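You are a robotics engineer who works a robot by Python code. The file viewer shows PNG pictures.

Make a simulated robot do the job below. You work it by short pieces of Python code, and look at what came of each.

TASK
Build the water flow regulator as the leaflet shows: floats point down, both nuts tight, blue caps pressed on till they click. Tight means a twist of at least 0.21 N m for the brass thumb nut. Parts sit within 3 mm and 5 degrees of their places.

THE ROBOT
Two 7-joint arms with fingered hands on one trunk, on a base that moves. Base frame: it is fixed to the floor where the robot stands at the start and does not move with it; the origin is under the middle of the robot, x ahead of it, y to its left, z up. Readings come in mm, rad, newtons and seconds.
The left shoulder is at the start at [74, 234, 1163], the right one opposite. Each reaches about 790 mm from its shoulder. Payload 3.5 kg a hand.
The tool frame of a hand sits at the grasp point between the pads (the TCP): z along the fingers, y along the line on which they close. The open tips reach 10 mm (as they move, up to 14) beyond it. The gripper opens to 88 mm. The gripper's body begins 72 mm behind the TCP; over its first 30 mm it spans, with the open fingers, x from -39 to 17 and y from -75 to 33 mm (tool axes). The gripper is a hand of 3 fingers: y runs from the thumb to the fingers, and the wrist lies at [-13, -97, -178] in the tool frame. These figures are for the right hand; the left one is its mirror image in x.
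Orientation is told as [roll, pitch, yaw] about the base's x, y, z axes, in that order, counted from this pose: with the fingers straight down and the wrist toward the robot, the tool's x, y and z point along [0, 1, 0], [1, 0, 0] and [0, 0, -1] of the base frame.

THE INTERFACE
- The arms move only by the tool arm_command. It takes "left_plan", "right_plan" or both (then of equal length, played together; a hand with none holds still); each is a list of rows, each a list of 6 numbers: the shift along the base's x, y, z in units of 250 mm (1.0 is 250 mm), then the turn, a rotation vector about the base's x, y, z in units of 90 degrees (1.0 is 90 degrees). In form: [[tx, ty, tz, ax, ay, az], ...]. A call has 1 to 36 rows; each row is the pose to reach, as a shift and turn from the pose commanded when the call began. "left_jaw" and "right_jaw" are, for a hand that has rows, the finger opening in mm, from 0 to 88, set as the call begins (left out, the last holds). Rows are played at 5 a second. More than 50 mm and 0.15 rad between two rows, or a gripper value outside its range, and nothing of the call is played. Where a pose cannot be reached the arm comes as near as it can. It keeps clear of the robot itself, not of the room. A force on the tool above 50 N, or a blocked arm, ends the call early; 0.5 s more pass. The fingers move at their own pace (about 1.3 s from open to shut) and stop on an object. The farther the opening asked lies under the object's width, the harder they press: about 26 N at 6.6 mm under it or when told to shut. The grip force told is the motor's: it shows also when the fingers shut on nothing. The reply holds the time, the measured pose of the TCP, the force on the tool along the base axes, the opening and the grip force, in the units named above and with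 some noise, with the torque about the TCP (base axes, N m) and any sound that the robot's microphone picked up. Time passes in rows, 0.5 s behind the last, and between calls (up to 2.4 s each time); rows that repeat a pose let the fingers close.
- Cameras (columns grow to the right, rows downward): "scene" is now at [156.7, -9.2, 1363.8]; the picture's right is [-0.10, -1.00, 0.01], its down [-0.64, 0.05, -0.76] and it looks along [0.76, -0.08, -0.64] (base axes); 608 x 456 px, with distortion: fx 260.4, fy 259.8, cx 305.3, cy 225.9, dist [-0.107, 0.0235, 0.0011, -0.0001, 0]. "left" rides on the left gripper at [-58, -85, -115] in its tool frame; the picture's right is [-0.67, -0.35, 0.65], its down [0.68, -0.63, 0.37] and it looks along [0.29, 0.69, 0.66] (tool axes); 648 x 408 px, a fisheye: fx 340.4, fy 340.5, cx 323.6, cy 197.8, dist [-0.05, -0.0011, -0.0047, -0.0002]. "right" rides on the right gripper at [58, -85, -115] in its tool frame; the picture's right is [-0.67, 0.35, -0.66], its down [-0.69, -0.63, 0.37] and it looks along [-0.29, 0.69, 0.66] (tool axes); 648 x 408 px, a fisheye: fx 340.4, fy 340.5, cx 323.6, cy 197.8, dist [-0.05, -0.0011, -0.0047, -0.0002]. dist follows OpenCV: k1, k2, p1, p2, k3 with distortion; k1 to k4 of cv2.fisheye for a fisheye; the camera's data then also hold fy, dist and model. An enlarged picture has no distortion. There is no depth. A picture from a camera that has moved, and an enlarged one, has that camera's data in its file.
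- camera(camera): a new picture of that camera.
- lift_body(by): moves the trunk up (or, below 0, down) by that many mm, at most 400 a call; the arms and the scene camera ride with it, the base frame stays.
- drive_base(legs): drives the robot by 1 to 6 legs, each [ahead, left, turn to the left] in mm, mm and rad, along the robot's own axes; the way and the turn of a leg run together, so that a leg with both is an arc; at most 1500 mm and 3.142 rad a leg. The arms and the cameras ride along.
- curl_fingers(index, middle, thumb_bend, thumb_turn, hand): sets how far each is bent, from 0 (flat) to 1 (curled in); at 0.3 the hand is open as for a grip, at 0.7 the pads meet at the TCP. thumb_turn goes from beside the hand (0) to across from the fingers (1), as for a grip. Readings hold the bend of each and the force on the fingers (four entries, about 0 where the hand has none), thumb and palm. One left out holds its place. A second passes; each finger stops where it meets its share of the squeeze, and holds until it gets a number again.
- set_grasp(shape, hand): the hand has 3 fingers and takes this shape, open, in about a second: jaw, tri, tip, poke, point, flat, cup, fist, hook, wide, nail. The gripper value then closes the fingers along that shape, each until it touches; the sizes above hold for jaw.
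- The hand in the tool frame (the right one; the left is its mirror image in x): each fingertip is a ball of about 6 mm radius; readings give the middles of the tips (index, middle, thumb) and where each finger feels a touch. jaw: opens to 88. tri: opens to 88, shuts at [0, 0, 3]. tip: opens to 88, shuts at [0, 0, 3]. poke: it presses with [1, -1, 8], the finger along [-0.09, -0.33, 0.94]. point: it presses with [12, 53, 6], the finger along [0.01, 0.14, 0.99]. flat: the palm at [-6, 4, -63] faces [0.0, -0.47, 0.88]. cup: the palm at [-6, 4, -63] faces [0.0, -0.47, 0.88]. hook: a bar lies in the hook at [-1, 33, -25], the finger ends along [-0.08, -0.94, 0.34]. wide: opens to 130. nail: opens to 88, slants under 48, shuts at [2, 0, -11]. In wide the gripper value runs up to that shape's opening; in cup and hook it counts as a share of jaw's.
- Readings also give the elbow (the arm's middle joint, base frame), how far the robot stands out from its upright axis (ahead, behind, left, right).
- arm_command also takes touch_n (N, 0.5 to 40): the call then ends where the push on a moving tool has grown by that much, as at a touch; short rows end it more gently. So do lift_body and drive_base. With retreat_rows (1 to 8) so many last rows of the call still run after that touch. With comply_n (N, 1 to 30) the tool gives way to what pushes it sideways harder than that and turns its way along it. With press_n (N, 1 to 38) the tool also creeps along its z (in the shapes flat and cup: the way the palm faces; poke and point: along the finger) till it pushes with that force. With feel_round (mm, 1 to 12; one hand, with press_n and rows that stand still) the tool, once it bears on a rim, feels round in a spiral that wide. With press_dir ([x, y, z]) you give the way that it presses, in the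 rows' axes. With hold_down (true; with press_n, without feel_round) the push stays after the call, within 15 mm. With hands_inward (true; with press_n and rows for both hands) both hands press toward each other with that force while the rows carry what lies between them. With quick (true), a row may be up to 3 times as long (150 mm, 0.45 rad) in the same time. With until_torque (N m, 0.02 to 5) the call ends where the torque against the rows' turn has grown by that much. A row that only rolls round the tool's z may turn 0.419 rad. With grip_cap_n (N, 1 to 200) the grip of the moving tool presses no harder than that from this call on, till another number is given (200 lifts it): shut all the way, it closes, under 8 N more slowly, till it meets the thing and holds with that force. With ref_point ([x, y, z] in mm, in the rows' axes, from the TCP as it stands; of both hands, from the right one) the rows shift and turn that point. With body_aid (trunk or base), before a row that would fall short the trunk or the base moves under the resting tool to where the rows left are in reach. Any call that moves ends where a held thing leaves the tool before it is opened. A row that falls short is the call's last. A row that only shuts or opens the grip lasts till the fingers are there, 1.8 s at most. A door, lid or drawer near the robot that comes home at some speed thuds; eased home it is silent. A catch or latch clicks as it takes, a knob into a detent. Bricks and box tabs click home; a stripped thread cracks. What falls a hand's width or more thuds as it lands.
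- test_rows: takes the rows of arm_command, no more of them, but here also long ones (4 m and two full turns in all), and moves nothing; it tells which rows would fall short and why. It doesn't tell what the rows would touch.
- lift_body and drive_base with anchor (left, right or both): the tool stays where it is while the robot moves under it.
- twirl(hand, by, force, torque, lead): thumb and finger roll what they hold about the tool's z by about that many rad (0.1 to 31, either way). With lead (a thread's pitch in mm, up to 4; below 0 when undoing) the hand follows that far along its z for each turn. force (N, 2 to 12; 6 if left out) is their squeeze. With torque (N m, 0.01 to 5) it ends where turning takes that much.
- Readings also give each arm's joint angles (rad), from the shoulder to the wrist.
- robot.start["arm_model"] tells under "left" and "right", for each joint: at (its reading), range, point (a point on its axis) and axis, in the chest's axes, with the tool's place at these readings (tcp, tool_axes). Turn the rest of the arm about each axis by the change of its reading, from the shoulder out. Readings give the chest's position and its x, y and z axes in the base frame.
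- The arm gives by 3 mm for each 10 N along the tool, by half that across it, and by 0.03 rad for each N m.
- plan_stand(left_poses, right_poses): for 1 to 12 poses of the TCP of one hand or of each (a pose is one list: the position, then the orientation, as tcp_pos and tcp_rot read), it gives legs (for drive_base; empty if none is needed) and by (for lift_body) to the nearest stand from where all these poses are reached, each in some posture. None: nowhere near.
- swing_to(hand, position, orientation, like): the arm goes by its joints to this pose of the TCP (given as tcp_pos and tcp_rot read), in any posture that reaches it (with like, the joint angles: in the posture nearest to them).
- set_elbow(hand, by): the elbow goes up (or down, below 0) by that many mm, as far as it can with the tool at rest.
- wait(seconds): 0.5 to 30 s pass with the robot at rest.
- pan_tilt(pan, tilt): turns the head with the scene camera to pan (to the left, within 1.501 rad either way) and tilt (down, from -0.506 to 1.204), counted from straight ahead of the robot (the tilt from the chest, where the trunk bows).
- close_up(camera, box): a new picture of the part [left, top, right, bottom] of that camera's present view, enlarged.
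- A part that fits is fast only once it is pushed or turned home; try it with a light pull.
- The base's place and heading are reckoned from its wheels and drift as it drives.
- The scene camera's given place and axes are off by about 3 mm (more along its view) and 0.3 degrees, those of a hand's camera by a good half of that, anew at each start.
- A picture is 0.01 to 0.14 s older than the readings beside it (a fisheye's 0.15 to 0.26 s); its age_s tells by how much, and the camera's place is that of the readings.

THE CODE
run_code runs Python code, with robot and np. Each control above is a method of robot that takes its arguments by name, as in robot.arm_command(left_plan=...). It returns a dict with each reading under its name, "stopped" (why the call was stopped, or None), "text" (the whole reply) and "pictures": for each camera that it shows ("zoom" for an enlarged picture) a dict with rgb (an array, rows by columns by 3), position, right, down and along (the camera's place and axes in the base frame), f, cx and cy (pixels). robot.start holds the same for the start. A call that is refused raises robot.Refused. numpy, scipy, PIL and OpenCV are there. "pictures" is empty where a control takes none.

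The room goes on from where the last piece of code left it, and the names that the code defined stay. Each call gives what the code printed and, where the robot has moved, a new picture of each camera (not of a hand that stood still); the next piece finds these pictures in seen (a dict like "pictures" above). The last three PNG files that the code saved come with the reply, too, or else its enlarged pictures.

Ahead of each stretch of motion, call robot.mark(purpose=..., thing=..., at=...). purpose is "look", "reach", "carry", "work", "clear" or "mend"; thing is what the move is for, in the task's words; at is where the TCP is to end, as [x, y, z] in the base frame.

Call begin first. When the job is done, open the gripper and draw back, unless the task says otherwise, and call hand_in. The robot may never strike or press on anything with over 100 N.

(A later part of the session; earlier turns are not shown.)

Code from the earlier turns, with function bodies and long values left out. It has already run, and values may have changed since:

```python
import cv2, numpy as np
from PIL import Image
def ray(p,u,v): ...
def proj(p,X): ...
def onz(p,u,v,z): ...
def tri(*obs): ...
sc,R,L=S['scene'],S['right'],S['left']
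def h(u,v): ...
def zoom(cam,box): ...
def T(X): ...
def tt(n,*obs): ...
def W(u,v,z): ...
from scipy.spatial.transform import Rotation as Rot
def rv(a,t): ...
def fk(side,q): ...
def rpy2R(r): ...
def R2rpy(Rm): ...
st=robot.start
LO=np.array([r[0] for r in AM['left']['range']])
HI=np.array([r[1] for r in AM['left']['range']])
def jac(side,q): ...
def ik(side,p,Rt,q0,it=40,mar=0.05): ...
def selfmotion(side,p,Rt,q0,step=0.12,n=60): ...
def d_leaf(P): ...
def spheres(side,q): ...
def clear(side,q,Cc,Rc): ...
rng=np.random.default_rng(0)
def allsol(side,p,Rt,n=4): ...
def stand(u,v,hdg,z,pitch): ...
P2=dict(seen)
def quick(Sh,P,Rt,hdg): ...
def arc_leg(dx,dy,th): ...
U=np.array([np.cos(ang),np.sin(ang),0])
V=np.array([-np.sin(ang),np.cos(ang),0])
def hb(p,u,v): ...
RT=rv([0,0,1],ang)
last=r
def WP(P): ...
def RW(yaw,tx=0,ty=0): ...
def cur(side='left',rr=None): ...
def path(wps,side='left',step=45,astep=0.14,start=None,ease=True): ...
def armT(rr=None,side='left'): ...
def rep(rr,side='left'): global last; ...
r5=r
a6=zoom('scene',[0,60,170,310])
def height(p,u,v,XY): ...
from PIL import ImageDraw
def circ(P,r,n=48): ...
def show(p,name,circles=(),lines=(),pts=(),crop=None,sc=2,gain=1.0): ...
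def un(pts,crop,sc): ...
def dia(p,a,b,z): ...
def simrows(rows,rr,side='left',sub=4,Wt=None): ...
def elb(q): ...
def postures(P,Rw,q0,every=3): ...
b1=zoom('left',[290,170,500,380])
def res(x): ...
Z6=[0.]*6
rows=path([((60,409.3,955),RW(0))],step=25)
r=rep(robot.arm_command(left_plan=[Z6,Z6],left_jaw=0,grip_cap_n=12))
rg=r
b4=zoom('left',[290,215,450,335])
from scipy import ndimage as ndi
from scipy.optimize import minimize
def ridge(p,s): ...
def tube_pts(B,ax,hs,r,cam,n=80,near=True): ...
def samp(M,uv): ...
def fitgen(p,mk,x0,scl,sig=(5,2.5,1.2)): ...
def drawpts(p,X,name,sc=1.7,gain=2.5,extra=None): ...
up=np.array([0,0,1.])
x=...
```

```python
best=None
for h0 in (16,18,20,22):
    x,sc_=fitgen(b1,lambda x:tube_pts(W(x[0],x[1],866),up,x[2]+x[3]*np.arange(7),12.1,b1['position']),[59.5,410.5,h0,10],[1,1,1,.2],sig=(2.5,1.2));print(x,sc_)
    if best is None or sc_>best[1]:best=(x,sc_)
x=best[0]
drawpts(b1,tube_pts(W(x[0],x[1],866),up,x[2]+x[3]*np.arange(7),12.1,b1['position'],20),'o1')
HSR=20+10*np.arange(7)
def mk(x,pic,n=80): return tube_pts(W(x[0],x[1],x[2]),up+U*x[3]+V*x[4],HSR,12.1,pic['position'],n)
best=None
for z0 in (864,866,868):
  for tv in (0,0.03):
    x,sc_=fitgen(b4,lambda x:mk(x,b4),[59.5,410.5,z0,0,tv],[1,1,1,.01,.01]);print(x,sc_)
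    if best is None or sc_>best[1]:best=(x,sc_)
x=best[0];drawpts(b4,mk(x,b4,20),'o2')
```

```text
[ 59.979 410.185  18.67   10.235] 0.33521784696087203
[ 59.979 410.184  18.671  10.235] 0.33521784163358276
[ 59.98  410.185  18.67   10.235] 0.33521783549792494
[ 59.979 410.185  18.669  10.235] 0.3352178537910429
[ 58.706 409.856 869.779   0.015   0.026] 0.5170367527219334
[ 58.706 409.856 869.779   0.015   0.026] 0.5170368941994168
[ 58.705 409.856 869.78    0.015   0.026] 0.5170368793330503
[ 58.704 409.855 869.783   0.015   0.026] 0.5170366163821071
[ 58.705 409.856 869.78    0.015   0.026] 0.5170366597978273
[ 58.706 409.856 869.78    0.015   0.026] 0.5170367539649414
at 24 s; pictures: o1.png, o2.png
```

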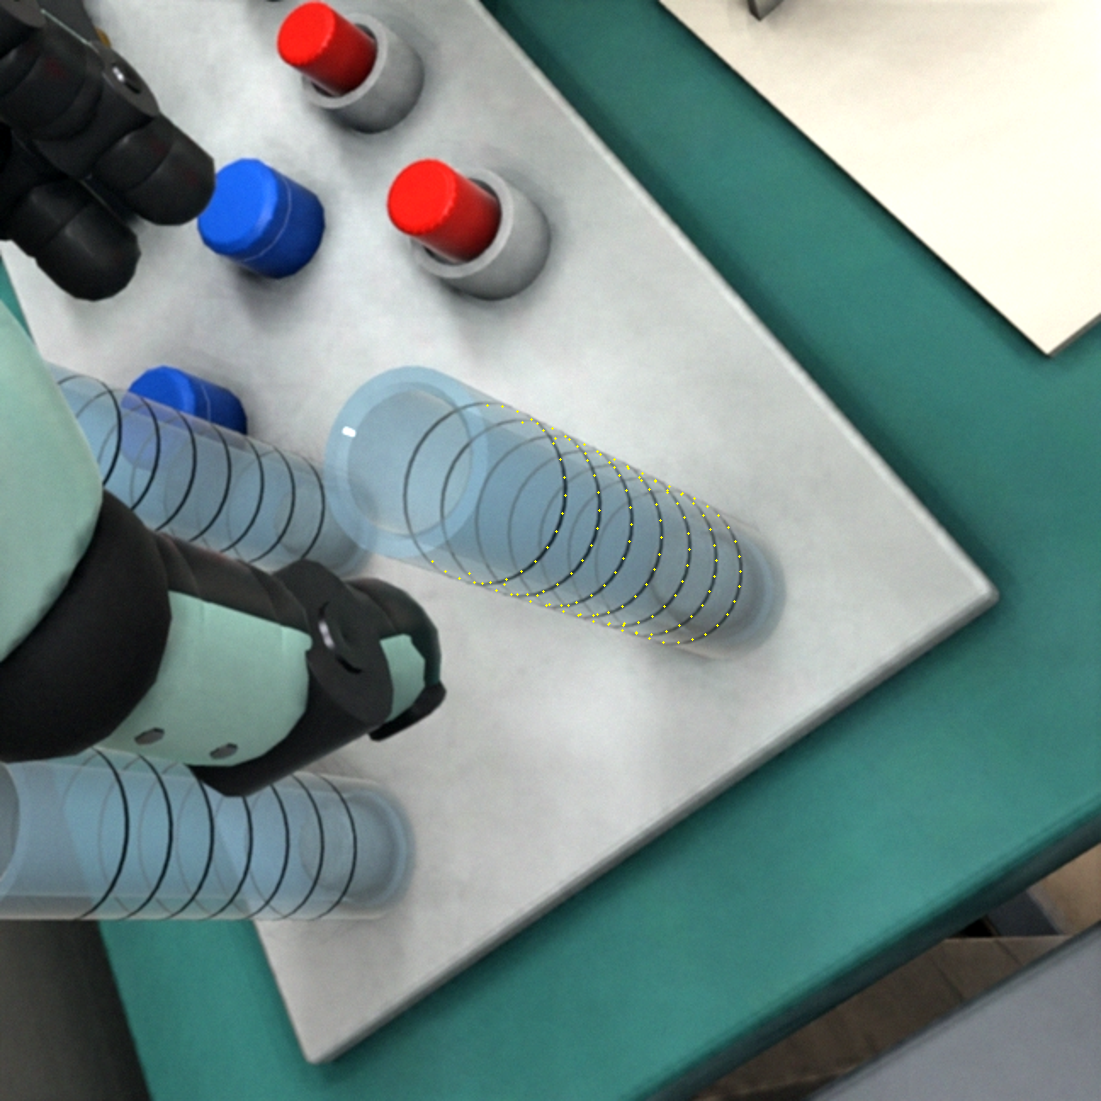

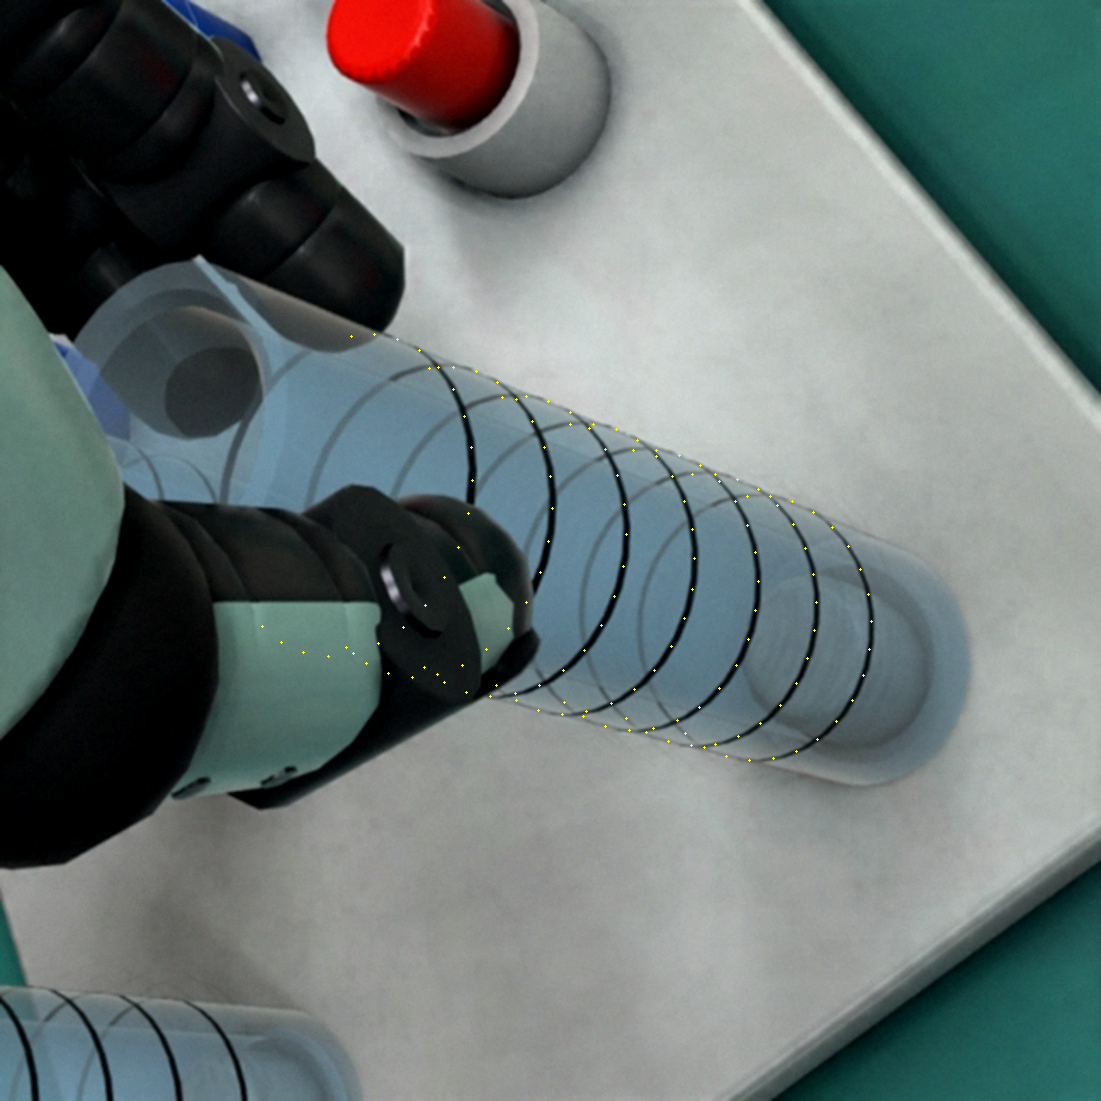

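```python
def tool(Xw,rr=None):
    p,Rm=cur('left',rr);return Rm.T@(Xw-p)
def fit_tube(pic,rr,Bt,At):
    "refit held tube; Bt, At: bottom point and up-axis in the tool frame"
    p,Rm=cur('left',rr)
    def mk(x,n=80): return tube_pts(p+Rm@x[:3],Rm@np.array([x[3],x[4],-1.]),HSR,12.1,pic['position'],n)
    x,sc_=fitgen(pic,mk,[*Bt,At[0]/-At[2],At[1]/-At[2]],[1,1,1,.01,.01])
    a=np.array([x[3],x[4],-1.]);return x[:3],a/np.linalg.norm(a),sc_,mk(x,20)
Bt=tool(W(*x[:3]),rg);At=cur('left',rg)[1].T@(up+U*x[3]+V*x[4]);At/=np.linalg.norm(At);print(Bt,At)
RODS=[(240,91,1043),(420,91,1043)]
def d_rods(P):
    P=np.atleast_2d(P);return np.min([np.hypot(np.hypot(P[:,0]-a,P[:,1]-b),np.maximum(P[:,2]-c,0))-4 for a,b,c in RODS],axis=0)
def check(rows,held=(),rr=None,verbose=True,every=2):
    rr=rr or last
    qs=simrows(rows,rr);Cc,Rc=armT(rr);worst=[1e9]*4
    for i,q in enumerate(qs):
        p,Rm,pts,_=fk('left',q);c=clear('left',q,Cc,Rc)
        S_,r_=spheres('left',q);cr=(d_rods(S_@Rc.T+Cc)-r_).min()
        ch=min([(min(d_leaf(Cc+Rc@(p+Rm@np.array(h_)))[0],d_rods(Cc+Rc@(p+Rm@np.array(h_)))[0])-rad) for h_,rad in list(held)+[((0,0,3),20)]])
        m=np.minimum(q-LO,HI-q)
        worst=np.minimum(worst,[c[0],c[1],min(cr,ch),m.min()])
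        if verbose and (i%every==0 or i==len(qs)-1): print(i,(Cc+Rc@p).round(0),'elb',(Cc+Rc@pts[3]).round(0),q.round(2),'leaf,wall,rod,held',np.round([*c,cr,ch]),'lim',m.min().round(2))
    print('rows',len(rows),'worst leaf,wall,rod/held,limit',np.round(worst,2))
    return qs
def place_pose(target,yaw,Bt,At):
    "TCP pose that puts tool point Bt on target with the tool direction At upright"
    Rw=RW(yaw);a=Rw@At;k=np.cross(a,up);Rw=Rot.from_rotvec(k/max(np.linalg.norm(k),1e-9)*np.arcsin(np.linalg.norm(k))).as_matrix()@Rw
    return T(WP(target)-Rw@Bt),Rw
Pp,Rp=place_pose((290,91,934),-65,Bt,At);print(Pp)
heldT=[((2,-2,z),12) for z in (30,60,88)]
wps=[((61,408,1000),RW(0)),((105,405,1170),RW(-8)),((195,355,1255),RW(-25)),((275,250,1240),RW(-48)),((300,140,1130),RW(-62)),(Pp,Rp)]
rows=path(wps);qs=check(rows,heldT)
print(robot.test_rows(left_plan=rows)['text'])
```

```text
[ 1.43  -2.36  86.719] [ 0.025  0.014 -1.   ]
[ 287.197   88.476 1020.681]
0 [ 59. 408. 980.] elb [-137.  151. 1149.] [-0.61  0.32  1.13  1.65  1.79 -1.7  -0.66] leaf,wall,rod,held [ 60. 104. 307.  63.] lim 0.55
2 [  67.  407. 1065.] elb [-168.  176. 1187.] [-0.74  0.44  1.15  1.82  1.96 -1.76 -0.42] leaf,wall,rod,held [ 64. 103. 330.  72.] lim 0.41
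4 [  93.  406. 1148.] elb [-179.  219. 1238.] [-0.84  0.63  1.2   1.9   2.15 -1.79 -0.26] leaf,wall,rod,held [ 86.  97. 339.  74.] lim 0.31
6 [ 137.  392. 1219.] elb [-165.  264. 1289.] [-0.9   0.85  1.25  1.92  2.34 -1.82 -0.15] leaf,wall,rod,held [125.  98. 344.  68.] lim 0.25
8 [ 199.  350. 1256.] elb [-126.  302. 1320.] [-0.86  1.06  1.2   1.96  2.44 -1.8  -0.11] leaf,wall,rod,held [142. 120. 324.  47.] lim 0.29
10 [ 255.  285. 1249.] elb [ -77.  326. 1326.] [-0.72  1.2   1.    2.03  2.45 -1.73 -0.16] leaf,wall,rod,held [134. 166. 273.  25.] lim 0.41
12 [ 285.  212. 1220.] elb [ -38.  337. 1324.] [-0.56  1.28  0.72  2.15  2.37 -1.59 -0.22] leaf,wall,rod,held [123. 178. 214.  67.] lim 0.36
14 [ 297.  156. 1155.] elb [ -11.  334. 1293.] [-0.38  1.24  0.36  2.23  2.14 -1.44 -0.28] leaf,wall,rod,held [117. 181. 141.  77.] lim 0.29
16 [ 296.  112. 1082.] elb [  -3.  313. 1239.] [-0.29  1.08  0.07  2.24  1.86 -1.38 -0.32] leaf,wall,rod,held [ 59. 202.  74.  45.] lim 0.27
18 [ 286.   89. 1022.] elb [ -18.  283. 1197.] [-0.31  0.91 -0.06  2.2   1.66 -1.33 -0.42] leaf,wall,rod,held [ 27. 232.  25.  22.] lim 0.31
rows 19 worst leaf,wall,rod/held,limit [27.31 93.76 21.81  0.25]
every row is in reach
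left fingertips at the last pose, as now bent (base frame): [[1270.0, -339.0, 1017.0], [1284.0, -343.0, 1018.0], [1276.0, -313.0, 1018.0]]
at 24 s; pictures: scene
```

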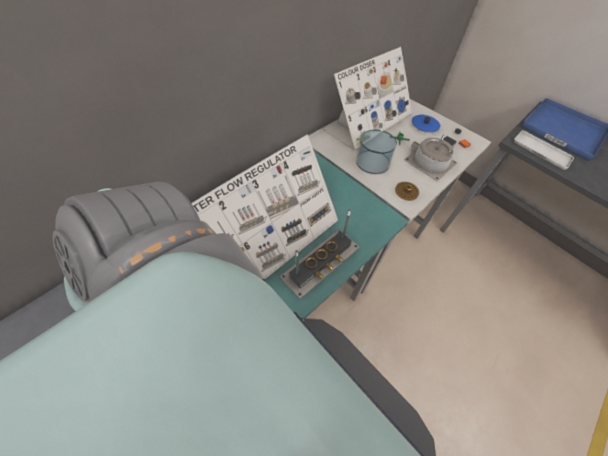

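```python
def with_elbow(rr,by):
    Cc,Rc=armT(rr);q=np.array(rr['left_joint angles']);p,Rm,pts,_=fk('left',q)
    sm=selfmotion('left',p,Rm,q,step=0.05,n=120);z0=(Rc@pts[3])[2]
    sm.sort(key=lambda s:abs((Rc@fk('left',s)[2][3])[2]-z0-by)+3*np.abs(s-q).max())
    f=dict(rr);f['left_joint angles']=sm[0];return f
rows2=path(wps[:-1]+[(Pp,Rp),(Pp-[0,0,32],Rp)])
for by in (40,70,100):
    print(by);check(rows2,heldT,with_elbow(last,by),every=5)
def families(P,Rw,n=25,cmin=25,mmin=0.15,rr=None):
    Cc,Rc=armT(rr);p=Rc.T@(np.array(P,float)-Cc);Rt=Rc.T@RT.T@Rw;fam=[]
    for k in range(n):
        q=ik('left',p,Rt,rng.uniform(LO+.1,HI-.1),80)
        if q is None or any(np.abs(np.array(f)-q).max(1).min()<0.15 for f in fam):continue
        fam.append(selfmotion('left',p,Rt,q))
    for f in fam:
        sc_=[(min(min(clear('left',q,Cc,Rc)),60)+30*min(np.minimum(q-LO,HI-q).min(),0.4),i) for i,q in enumerate(f)]
        q=f[max(sc_)[1]];print('  ',len(f),q.round(2),(Cc+Rc@fk('left',q)[2][3]).round(0),np.round(clear('left',q,Cc,Rc)))
for nm,P,y in (('f3',(245,404,893),-25),('f3',(245,404,893),0),('c1',(181,445,878),-10),('f1',(138,405,893),-10)):
    print(nm,y);families(P,RW(y))
```

```text
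40
0 [ 59. 408. 979.] elb [-177.  172. 1194.] [-0.8   0.44  0.91  1.64  1.86 -1.39 -0.73] leaf,wall,rod,held [ 60. 104. 331.  62.] lim 0.36
5 [ 110.  403. 1183.] elb [-198.  244. 1316.] [-1.08  0.81  1.16  1.9   2.27 -1.53 -0.36] leaf,wall,rod,held [105.  94. 344.  79.] lim 0.07
10 [ 252.  290. 1250.] elb [ -95.  325. 1375.] [-0.97  1.28  1.08  2.02  2.47 -1.51 -0.33] leaf,wall,rod,held [135. 163. 276.  24.] lim 0.18
15 [ 298.  137. 1126.] elb [  21.  348. 1401.] [-0.48  1.64  0.11  2.23  2.12 -0.83 -0.58] leaf,wall,rod,held [118. 167. 113.  60.] lim 0.28
19 [285.  88. 990.] elb [  27.  329. 1271.] [-0.17  1.25 -0.47  2.13  1.57 -0.79 -0.52] leaf,wall,rod,held [ 49. 186.  12.  22.] lim 0.38
rows 20 worst leaf,wall,rod/held,limit [48.88 93.82 12.13  0.04]
70
0 [ 59. 408. 979.] elb [-192.  188. 1223.] [-0.89  0.53  0.8   1.63  1.92 -1.22 -0.78] leaf,wall,rod,held [ 60. 104. 331.  63.] lim 0.26
5 [ 110.  404. 1184.] elb [-201.  246. 1331.] [-1.13  0.83  1.14  1.9   2.28 -1.46 -0.4 ] leaf,wall,rod,held [105.  94. 345.  79.] lim 0.02
10 [ 252.  290. 1250.] elb [ -95.  325. 1380.] [-0.99  1.29  1.09  2.02  2.48 -1.49 -0.34] leaf,wall,rod,held [135. 162. 276.  24.] lim 0.16
15 [ 298.  137. 1126.] elb [  27.  347. 1416.] [-0.51  1.7   0.11  2.23  2.16 -0.77 -0.64] leaf,wall,rod,held [118. 168. 113.  61.] lim 0.28
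19 [286.  89. 990.] elb [  33.  332. 1279.] [-0.14  1.29 -0.51  2.14  1.57 -0.75 -0.52] leaf,wall,rod,held [ 51. 183.  12.  22.] lim 0.38
rows 20 worst leaf,wall,rod/held,limit [51.21 93.57 12.31  0.02]
100
0 [ 59. 408. 979.] elb [-201.  204. 1253.] [-0.98  0.62  0.7   1.63  1.99 -1.05 -0.85] leaf,wall,rod,held [ 60. 104. 331.  63.] lim 0.18
5 [ 110.  404. 1184.] elb [-201.  245. 1331.] [-1.13  0.83  1.14  1.9   2.28 -1.46 -0.4 ] leaf,wall,rod,held [105.  94. 345.  79.] lim 0.02
10 [ 252.  290. 1250.] elb [ -95.  325. 1380.] [-0.99  1.29  1.09  2.02  2.48 -1.49 -0.34] leaf,wall,rod,held [135. 163. 276.  24.] lim 0.16
15 [ 298.  137. 1126.] elb [  27.  347. 1415.] [-0.51  1.7   0.11  2.23  2.16 -0.77 -0.64] leaf,wall,rod,held [118. 168. 113.  60.] lim 0.28
19 [285.  88. 990.] elb [  33.  332. 1279.] [-0.14  1.28 -0.51  2.14  1.57 -0.75 -0.52] leaf,wall,rod,held [ 51. 183.  12.  22.] lim 0.38
rows 20 worst leaf,wall,rod/held,limit [51.15 93.63 12.13  0.02]
f3 -25
   44 [-0.28  1.25 -0.47  1.1   2.8  -0.74 -1.57] [   3.  329. 1273.] [38. 69.]
   18 [ 0.35  1.45 -1.68  1.12 -2.28 -0.77 -2.25] [  90.  340. 1323.] [44. 69.]
   51 [ 0.49  1.44 -1.91  1.12  0.61  0.83  0.39] [ 107.  337. 1326.] [44. 68.]
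   15 [0.79 0.64 2.52 1.11 1.79 1.93 0.02] [ 231.  218. 1216.] [-25.  68.]
f3 0
   26 [-0.21  1.44 -0.86  1.34 -2.46 -0.25 -2.25] [  20.  343. 1317.] [  3. 108.]
   61 [-0.35  1.35 -0.58  1.33 -0.15  0.22  1.36] [  -5.  337. 1300.] [  3. 108.]
   48 [-0.44  1.25 -0.35  1.33  2.45 -0.28 -1.13] [ -26.  327. 1281.] [  3. 108.]
   61 [-0.35  1.35 -0.57  1.33 -0.18  0.22  1.38] [  -6.  336. 1299.] [  3. 108.]
c1 -10
   54 [ 0.39  1.39 -2.08  1.03  0.96  0.98  0.28] [  92.  336. 1307.] [54. 51.]
   22 [-0.13  1.4  -1.13  1.03 -2.4  -0.71 -2.15] [  24.  339. 1301.] [54. 51.]
   39 [-0.48  1.04 -0.05  1.01  2.52 -0.79 -1.38] [ -51.  302. 1239.] [31. 51.]
   11 [0.41 0.5  2.11 1.03 2.43 2.   0.4 ] [ 145.  208. 1146.] [-48.  51.]
f1 -10
   26 [ 0.01  1.55 -1.56  1.35 -1.8  -0.79 -2.6 ] [  37.  348. 1345.] [21. 91.]
   43 [-0.55  0.55  0.68  1.33  1.79 -1.26 -0.98] [-107.  209. 1163.] [21. 91.]
   8 [ 2.78  2.39  2.2   1.13 -2.35 -0.68 -2.34] [  -3.  323. 1331.] [21. 91.]
   60 [ 0.33  1.53 -2.01  1.34  1.07  0.94  0.02] [  70.  346. 1343.] [21. 91.]
at 24 s; pictures: none, as the robot has not moved
```

```python
wps=[((61,408,1000),RW(0)),((105,405,1170),RW(-8)),((195,358,1262),RW(-25)),((278,245,1245),RW(-48)),((296,125,1110),Rp)]
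rows=path(wps);qs=check(rows,heldT,verbose=False)
robot.mark(purpose='carry',thing='first tube to the left socket',at=list(W(287,88,990)))
r=rep(robot.arm_command(left_plan=rows));print(qs[-1].round(2))
r=rep(robot.set_elbow(hand='left',by=60))
print(r['left_fingertips'],r['left_finger forces'])
c1=zoom('left',[290,215,450,335])
B2,A2,sc_,X=fit_tube(c1,r,Bt,At);print(B2,A2,sc_)
c2=zoom('left',[340,150,580,390])
c3=zoom('scene',[275,185,370,300])
```

```text
rows 17 worst leaf,wall,rod/held,limit [59.77 93.62 29.82  0.24]
t 28.0 stop: None | TCP [ 297.2  126.6 1109.5] rpy [  1.8  -0.7 -64.9] | F [ 0.2 -0.3 -0.6] Tq [ 0.002  0.036 -0.01 ] | w 12.9 g 11.7
   elbow [ -10.  312. 1250.] q [-0.323, 1.084, 0.204, 2.267, 1.965, -1.457, -0.319] clear(leaf,wall) [ 71. 200.] chest [  -0.8 -193.6 1379.4]
    ["left joints allow a turn about the tool's z of: [3.665, -0.698]"]
[-0.33  1.15  0.18  2.26  1.97 -1.37 -0.35]
t 28.9 stop: None | TCP [ 297.2  126.7 1109.7] rpy [  1.8  -0.7 -64.9] | F [-0.4  0.5  0.2] Tq [-0.012 -0.019  0.02 ] | w 10.9 g 10.6
   elbow [  -3.  335. 1300.] q [-0.372, 1.279, 0.141, 2.265, 1.965, -1.206, -0.41] clear(leaf,wall) [113. 179.] chest [  -0.8 -193.2 1379.6]
[[-5.3, 3.0, 0.6], [8.8, 5.8, 1.1], [-0.7, -5.8, 0.2]] [0.2, 0.1, 0.0, 0.0, 0.0, 0.1]
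[-3.952  4.778 90.902] [ 0.275 -0.107 -0.955] 0.4792699353655399
at 30 s; pictures: scene, left, 062_zoom.png, 063_zoom.png, 064_zoom.png
```

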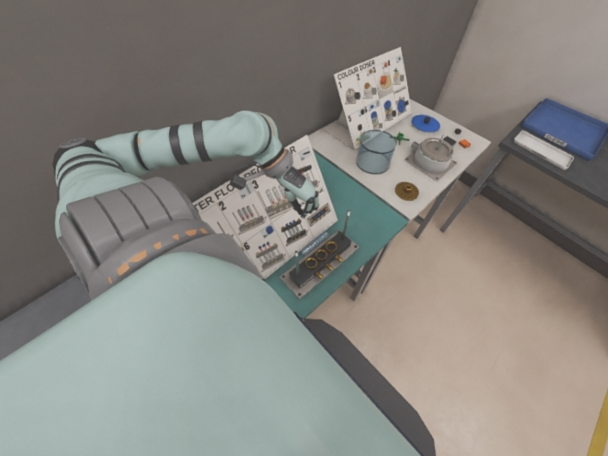

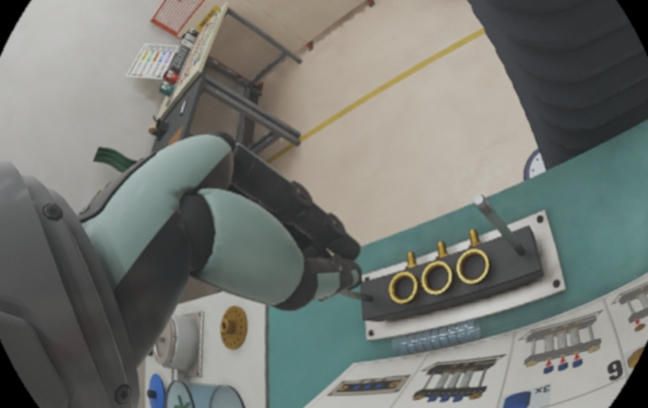

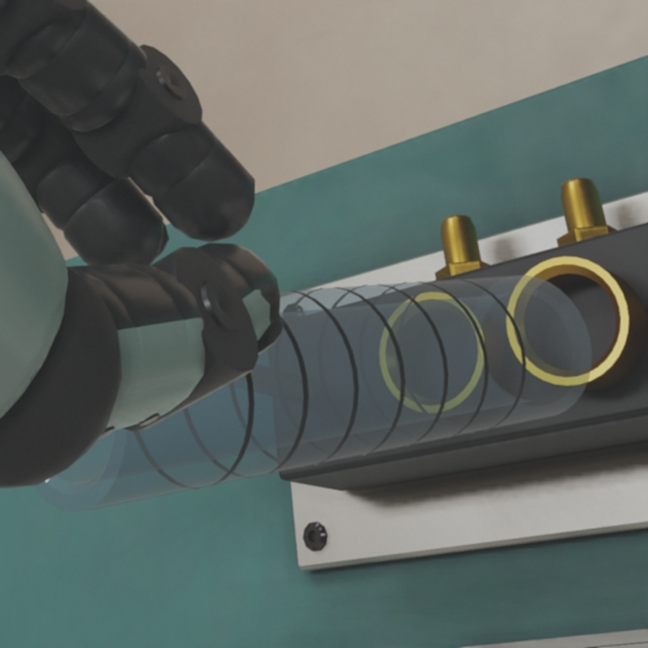

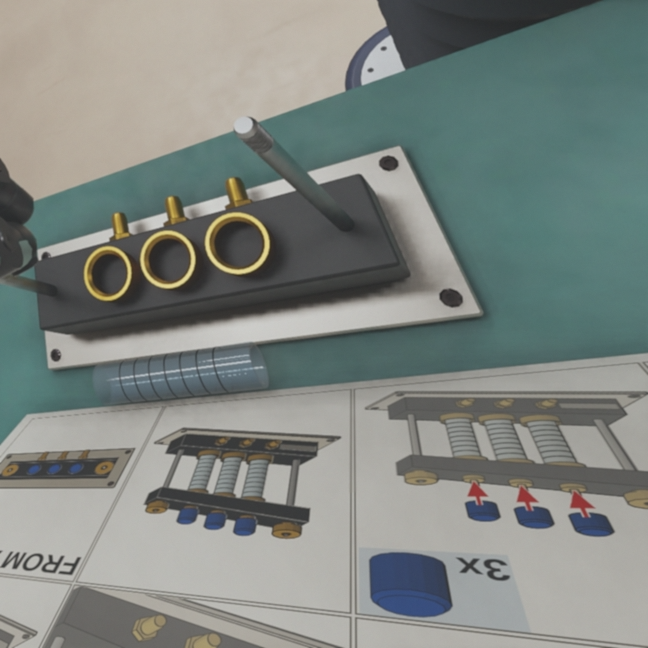

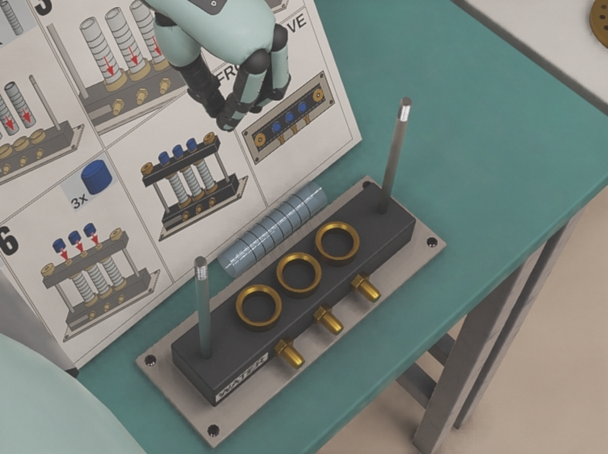

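```python
r7=r;P7=dict(seen)
print(r['text'])
d1=zoom('left',[380,290,495,385])
d2=zoom('scene',[290,222,340,268])
d3=zoom('left',[350,180,580,380])
print(T(d1['position']),T(d2['position']))
```

```text
time: 28.9
left_tcp_pos: [1304.8, -302.1, 1109.7]
left_tcp_rot: [0.031, -0.013, -1.678]
left_ft_force: [-0.1, 0.7, 0.2]
left_ft_torque: [-0.02, -0.01, 0.02]
left_gripper_width: 10.9
left_gripper_force: 10.6
left_shape: jaw
left_bend: [0.72, 0.71, 0.65, 1.0]
left_finger forces: [0.2, 0.1, 0.0, 0.0, 0.0, 0.1]
left_fingertips: [[-5.3, 3.0, 0.6], [8.8, 5.8, 1.1], [-0.7, -5.8, 0.2]]
left_joint angles: [-0.372, 1.279, 0.141, 2.265, 1.965, -1.206, -0.41]
left_elbow: [1156.5, 31.6, 1300.3]
right_tcp_pos: [1147.2, -842.8, 1368.9]
right_tcp_rot: [-0.004, -0.001, -0.546]
right_ft_force: [0.7, 0.3, -0.4]
right_ft_torque: [-0.03, 0.01, -0.02]
right_gripper_width: 87.3
right_gripper_force: 0.0
right_shape: jaw
right_bend: [0.3, 0.3, 0.3, 0.97]
right_finger forces: [0.0, 0.0, 0.0, 0.1, 0.0, 0.0]
right_fingertips: [[5.2, 49.0, 2.6], [-9.4, 50.2, 2.7], [-0.2, -49.2, 1.0]]
right_joint angles: [1.574, 1.435, -1.04, 2.176, -2.243, 1.752, -2.543]
right_elbow: [809.6, -941.5, 1488.3]
trunk travel left (down, up): [-454.0, 1.0]
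robot x, y, heading: [906.8, -435.2, -0.547]
stands out: [479.0, 265.0, 603.0, 544.0]
chest position: [884.0, -420.7, 1379.6]
chest axes: [[0.8543, -0.5198, -0.001], [0.5198, 0.8543, -0.0005], [0.0011, -0.0001, 1.0]]
head pan, tilt: [0.85, 0.979]
[ 205.363  176.969 1224.   ] [  65.455 -140.077 1578.7  ]
at 30 s; pictures: 066_zoom.png, 067_zoom.png, 068_zoom.png
```

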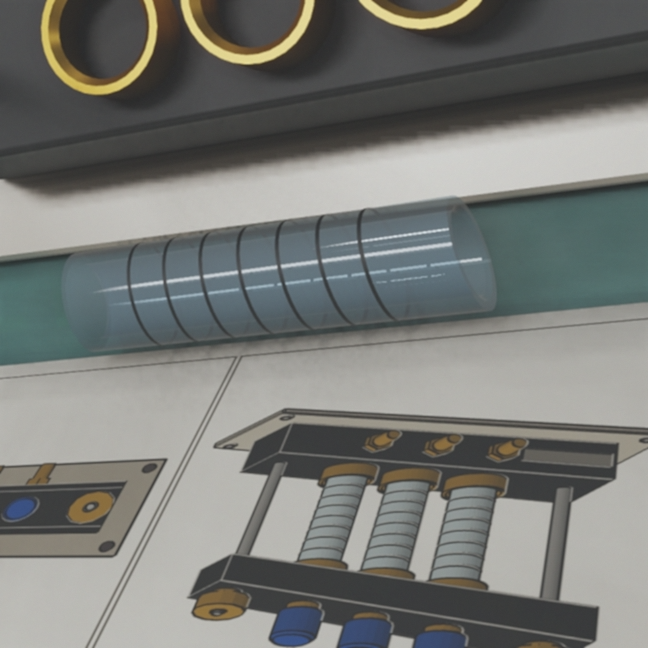

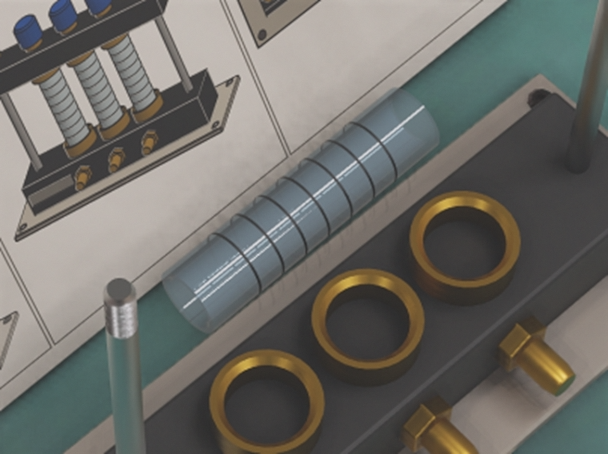

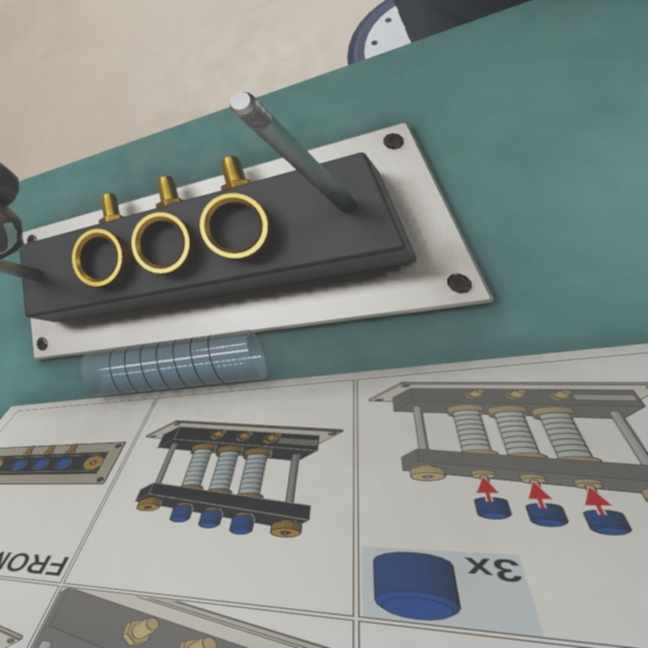

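```python
def tube_pts2(B,ax,hs,r,cam,n=80,span=1.5):
    ax=ax/np.linalg.norm(ax);c=cam-(B+ax*50);e1=c-(c@ax)*ax;e1/=np.linalg.norm(e1);e2=np.cross(ax,e1)
    t=np.linspace(-span,span,n);ring=r*(np.cos(t)[:,None]*e1+np.sin(t)[:,None]*e2)
    return np.concatenate([B+ax*h_+ring for h_ in hs])
tt('endL',(d1,473,256),(d2,186,304));tt('endR',(d1,84,302),(d2,417,117))
for pic in (d1,d2):
  for z0 in (875,):
    mk2=lambda x,n=80:tube_pts2(W(x[0],x[1],x[2]),U+V*x[3],HSR,12.1,pic['position'],n)
    best=max([fitgen(pic,mk2,[u0,148,z0,0],[1,1,1,.01],sig=(3,1.2)) for u0 in (298,302,306)],key=lambda a:a[1]);print(best)
for n,a,b in [('h1',(d3,459,283),(c3,150,359)),('h2',(d3,393,141),(c3,213,430)),('h4',(d3,41,343),(c3,367,185)),('corner1',(d3,493,301),(c3,135,361)),('s1',(d3,234,226),(c3,258,306)),('s2',(d3,160,242),(c3,299,272)),('s3',(d3,97,257),(c3,338,240)),('rod1',(d3,242,100),(c3,200,260)),('blk corner',(d3,404,245),(c3,172,340)),('blk corner2',(d3,364,154),(c3,214,389)),('leafline',(d1,238,357),(d2,288,154))]:
    tt(n,a,b)
for p in [(0,365),(648,301)]: print('leaf bottom edge',T(onz(d1,*p,864)),T(onz(d1,*p,867)))
for p in [(0,256),(648,176)]: print('plate top edge',T(onz(d1,*p,870)))
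for p in [(0,412),(505,3)]: print('leaf bottom edge scene',T(onz(d2,*p,864)))
print(T(onz(c3,361,140,864)),T(onz(c3,76,368,864)))
```

```text
endL [1325. -292.  872.] [310. 146. 872.] [3.06, 3.06]
endR [1411. -343.  877.] [409. 147. 877.] [2.61, 2.61]
(array([302.336, 144.463, 875.071,   0.027]), np.float64(0.6896695199108428))
(array([307.885, 146.585, 870.695,   0.014]), np.float64(0.7757262976307971))
h1 [1235. -261.  869.] [216. 125. 869.] [2.68, 2.68]
h2 [1198. -323.  870.] [216.  53. 870.] [2.68, 2.68]
h4 [1428. -379.  878.] [443. 125. 878.] [2.34, 2.34]
corner1 [1232. -250.  863.] [208. 134. 863.] [2.55, 2.55]
s1 [1280. -331.  914.] [291.  90. 914.] [2.93, 2.93]
s2 [1314. -351.  917.] [331.  89. 917.] [2.45, 2.45]
s3 [1348. -372.  918.] [370.  90. 918.] [2.0, 2.0]
rod1 [1237. -305. 1045.] [ 241.   89. 1045.] [2.63, 2.63]
blk corner [1238. -279.  908.] [228. 112. 908.] [1.65, 1.65]
blk corner2 [1215. -318.  901.] [229.  67. 901.] [1.97, 1.97]
leafline [1383. -308.  880.] [367. 162. 880.] [2.78, 2.78]
leaf bottom edge [449.322 159.807 864.   ] [447.289 159.95  867.   ]
leaf bottom edge [283.063 156.573 864.   ] [282.416 156.743 867.   ]
plate top edge [441.349 132.635 870.   ]
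plate top edge [274.033 133.223 870.   ]
leaf bottom edge scene [242.198 158.41  864.   ]
leaf bottom edge scene [466.555 164.136 864.   ]
[476.733 164.935 864.   ] [168.916 158.775 864.   ]
at 30 s; pictures: none, as the robot has not moved
```

```python
e1_=zoom('scene',[225,105,335,225])
def boxlines(p,Rm,lo,hi):
    import itertools
    cs=np.array(list(itertools.product(*zip(lo,hi))),float);out=[]
    for i in range(8):
        for j in range(i):
            if (cs[i]!=cs[j]).sum()==1: out.append((T(p+Rm@cs[i]),T(p+Rm@cs[j])))
    return out
p,Rm=cur('left',r7)
show(e1_,'o1',lines=boxlines(p,Rm,(-17,-75,-102),(39,33,-72)),pts=[T(p+Rm@np.array(c)) for c in [(0,0,0),(-58,-85,-115),(13,-97,-178),(13,-64,-134)]],sc=2)
print('cam in tool',tool(e1_['position'],r7))
for nm,pic,rr,side,crop in (('o2',sc,st,'right',(395,40,608,270)),('o3',P2['scene'],None,'left',(60,130,220,310))):
    if rr is None: p,Rm=np.array([422.7,153.2,1338.2]),rpy2R([-0.001,-0.005,0.001])
    else: p,Rm=cur(side,rr)
    m=1 if side=='left' else -1
    show(pic,nm,lines=boxlines(p,Rm,(-17*m,-75,-102),(39*m,33,-72)),pts=[T(p+Rm@np.array(c)) for c in [(0,0,0),(-58*m,-85,-115),(13*m,-97,-178),(13*m,-64,-134)]],sc=4.5,crop=crop)
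```

```text
cam in tool [-308.522  149.083 -476.893]
at 30 s; pictures: o1.png, o2.png, o3.png
```

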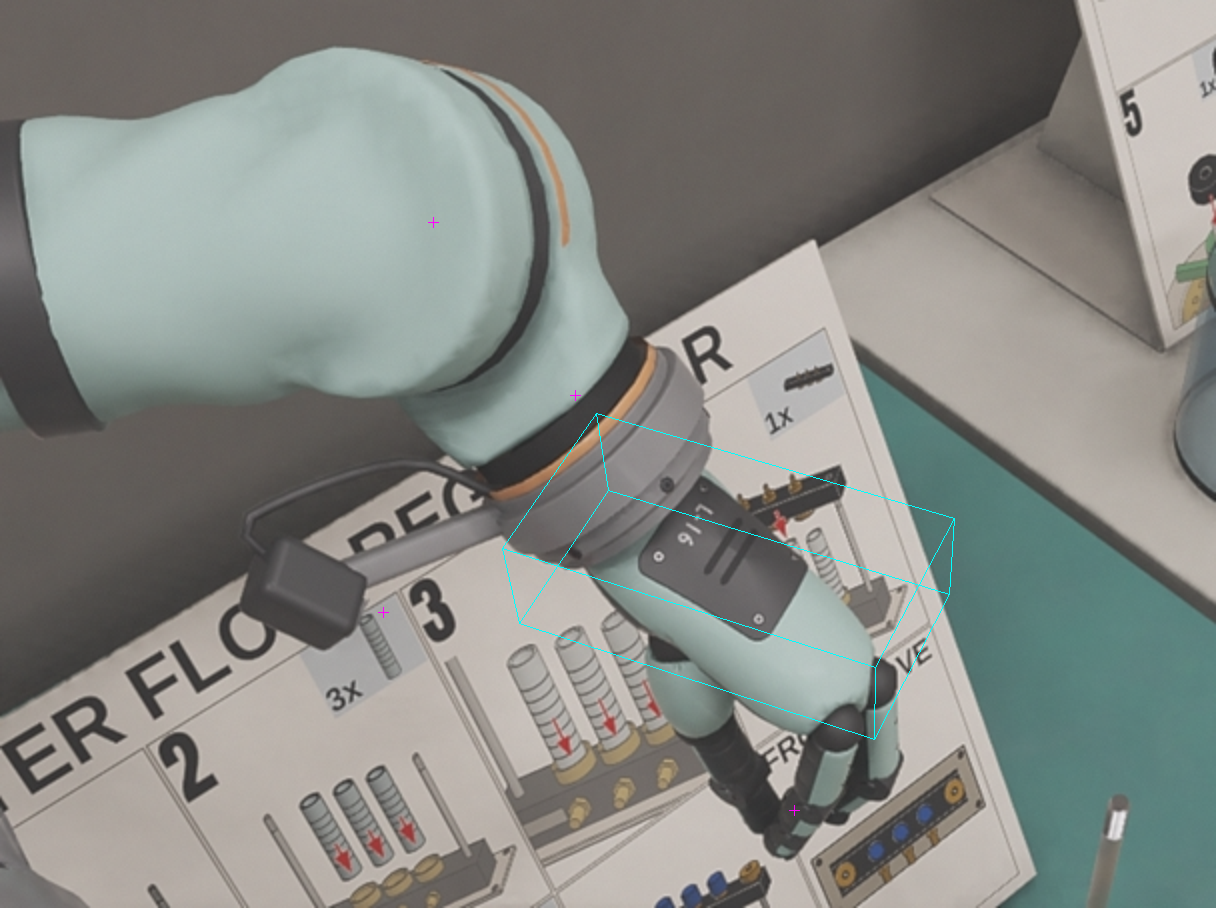

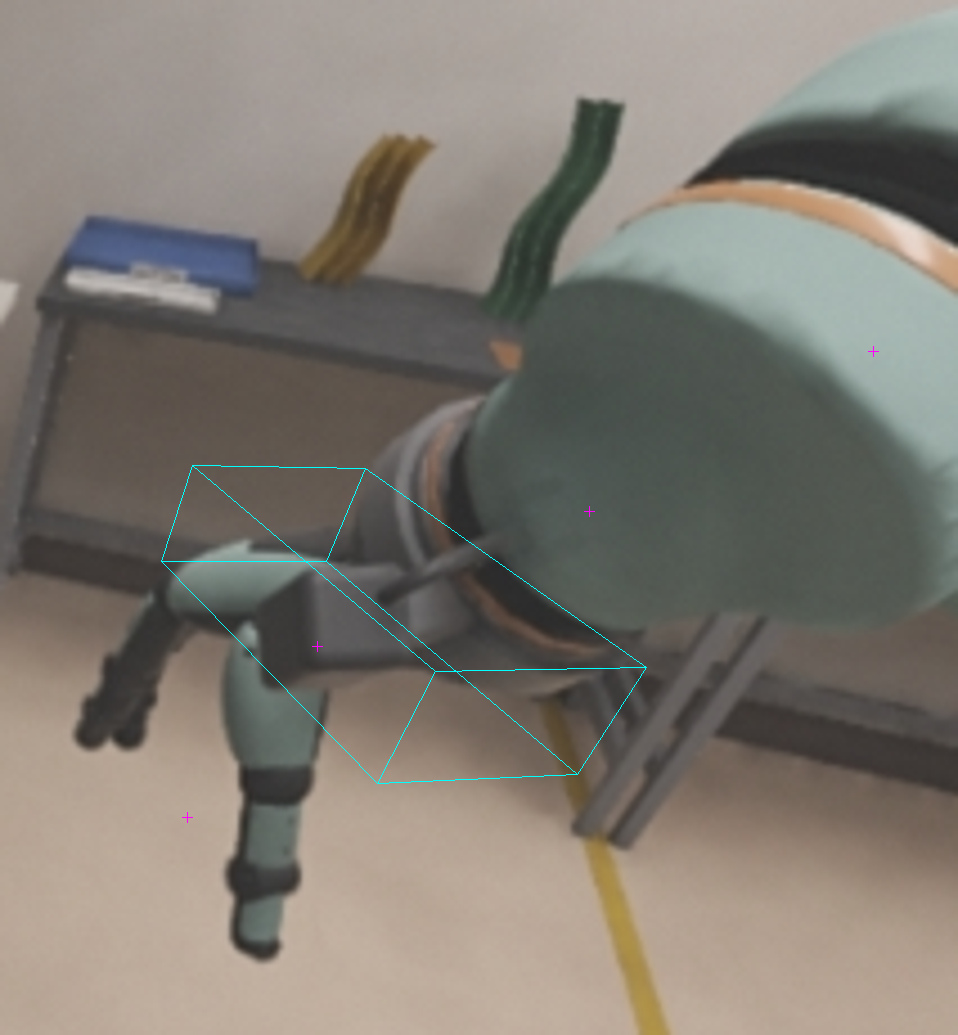

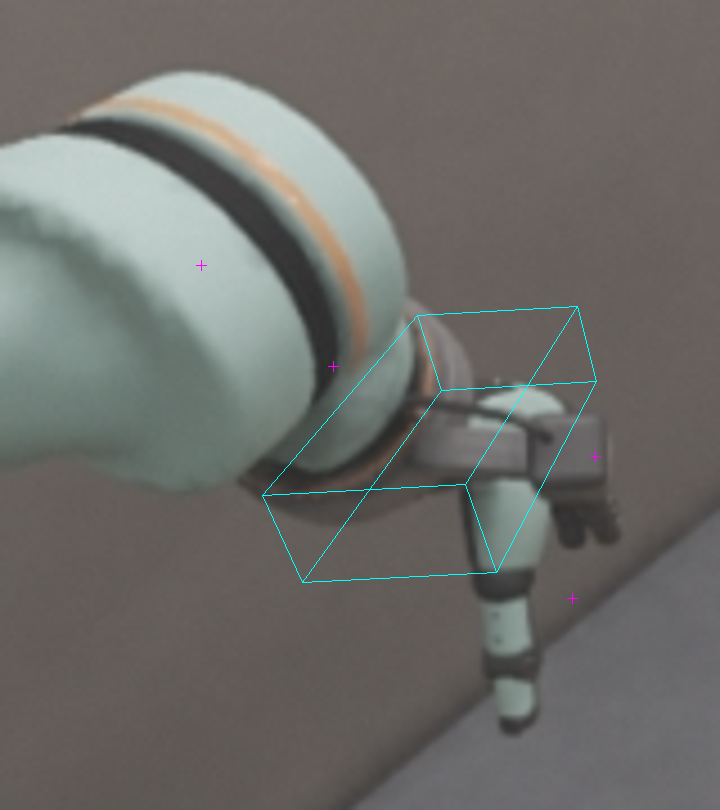

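```python
HSM=[((13,-97,-178),47),((13,-70,-142),36),((13,-54,-121),36),((-63,-97,-127),20),((-38,-82,-125),10),((5,-30,-92),22),((3,-5,-75),20),((3,18,-66),19),((0,-35,-62),17)]
FA=np.cross([1,0,0],[0,.6,.8])
for a in np.linspace(0,2*np.pi,10,endpoint=False):
    HSM.append((tuple(np.array([13,-50,-116])+27*(np.cos(a)*np.array([1,0,0])+np.sin(a)*FA)),11))
def spheres(side,q,w=None):
    p,Rm,pts,_=fk(side,q);m=1 if side=='left' else -1
    S_=[];r=[]
    for t in np.linspace(0,1,7): S_.append(pts[1]*(1-t)+pts[3]*t);r.append(56)
    for t in np.linspace(0,1,14): S_.append(pts[3]*(1-t)+pts[5]*t);r.append(np.interp(t,[0,.3,.6,.85,1],[52,48,43,38,40]))
    for c,rr in HSM+[((2,28,-40),15),((0,-33,-38),12)]:
        S_.append(p+Rm@np.array([c[0]*m,c[1],c[2]]));r.append(rr)
    return np.array(S_),np.array(r)
def showsph(pic,rr,name,sc=2,crop=None,side='left'):
    S_,r_=spheres(side,rr[side+'_joint angles']);Cw=np.array(rr['chest position']);Rw=np.array(rr['chest axes']).T
    P=S_@Rw.T+Cw;P+=np.array(rr[side+'_tcp_pos'])-(Cw+Rw@fk(side,rr[side+'_joint angles'])[0])
    im=Image.fromarray(pic['rgb']);x0=y0=0
    if crop: im=im.crop(crop);x0,y0=crop[:2]
    im=im.resize((int(im.width*sc),int(im.height*sc)),Image.BICUBIC);d=ImageDraw.Draw(im)
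    for c,rad in zip(P[5:],r_[5:]):
        n=c-pic['position'];n/=np.linalg.norm(n);e1=np.cross(n,up);e1/=np.linalg.norm(e1);e2=np.cross(n,e1)
        t=np.linspace(0,2*np.pi,40);uv=proj(pic,c+rad*(np.cos(t)[:,None]*e1+np.sin(t)[:,None]*e2))
        d.line([((a-x0)*sc,(b-y0)*sc) for a,b in uv],fill='yellow')
    im.save(name+'.png')
showsph(e1_,r7,'o1');showsph(a6,r5,'o2');showsph(P7['scene'],r7,'o3',sc=3.5,crop=(40,90,340,240))
```

```text
at 30 s; pictures: o1.png, o2.png, o3.png
```

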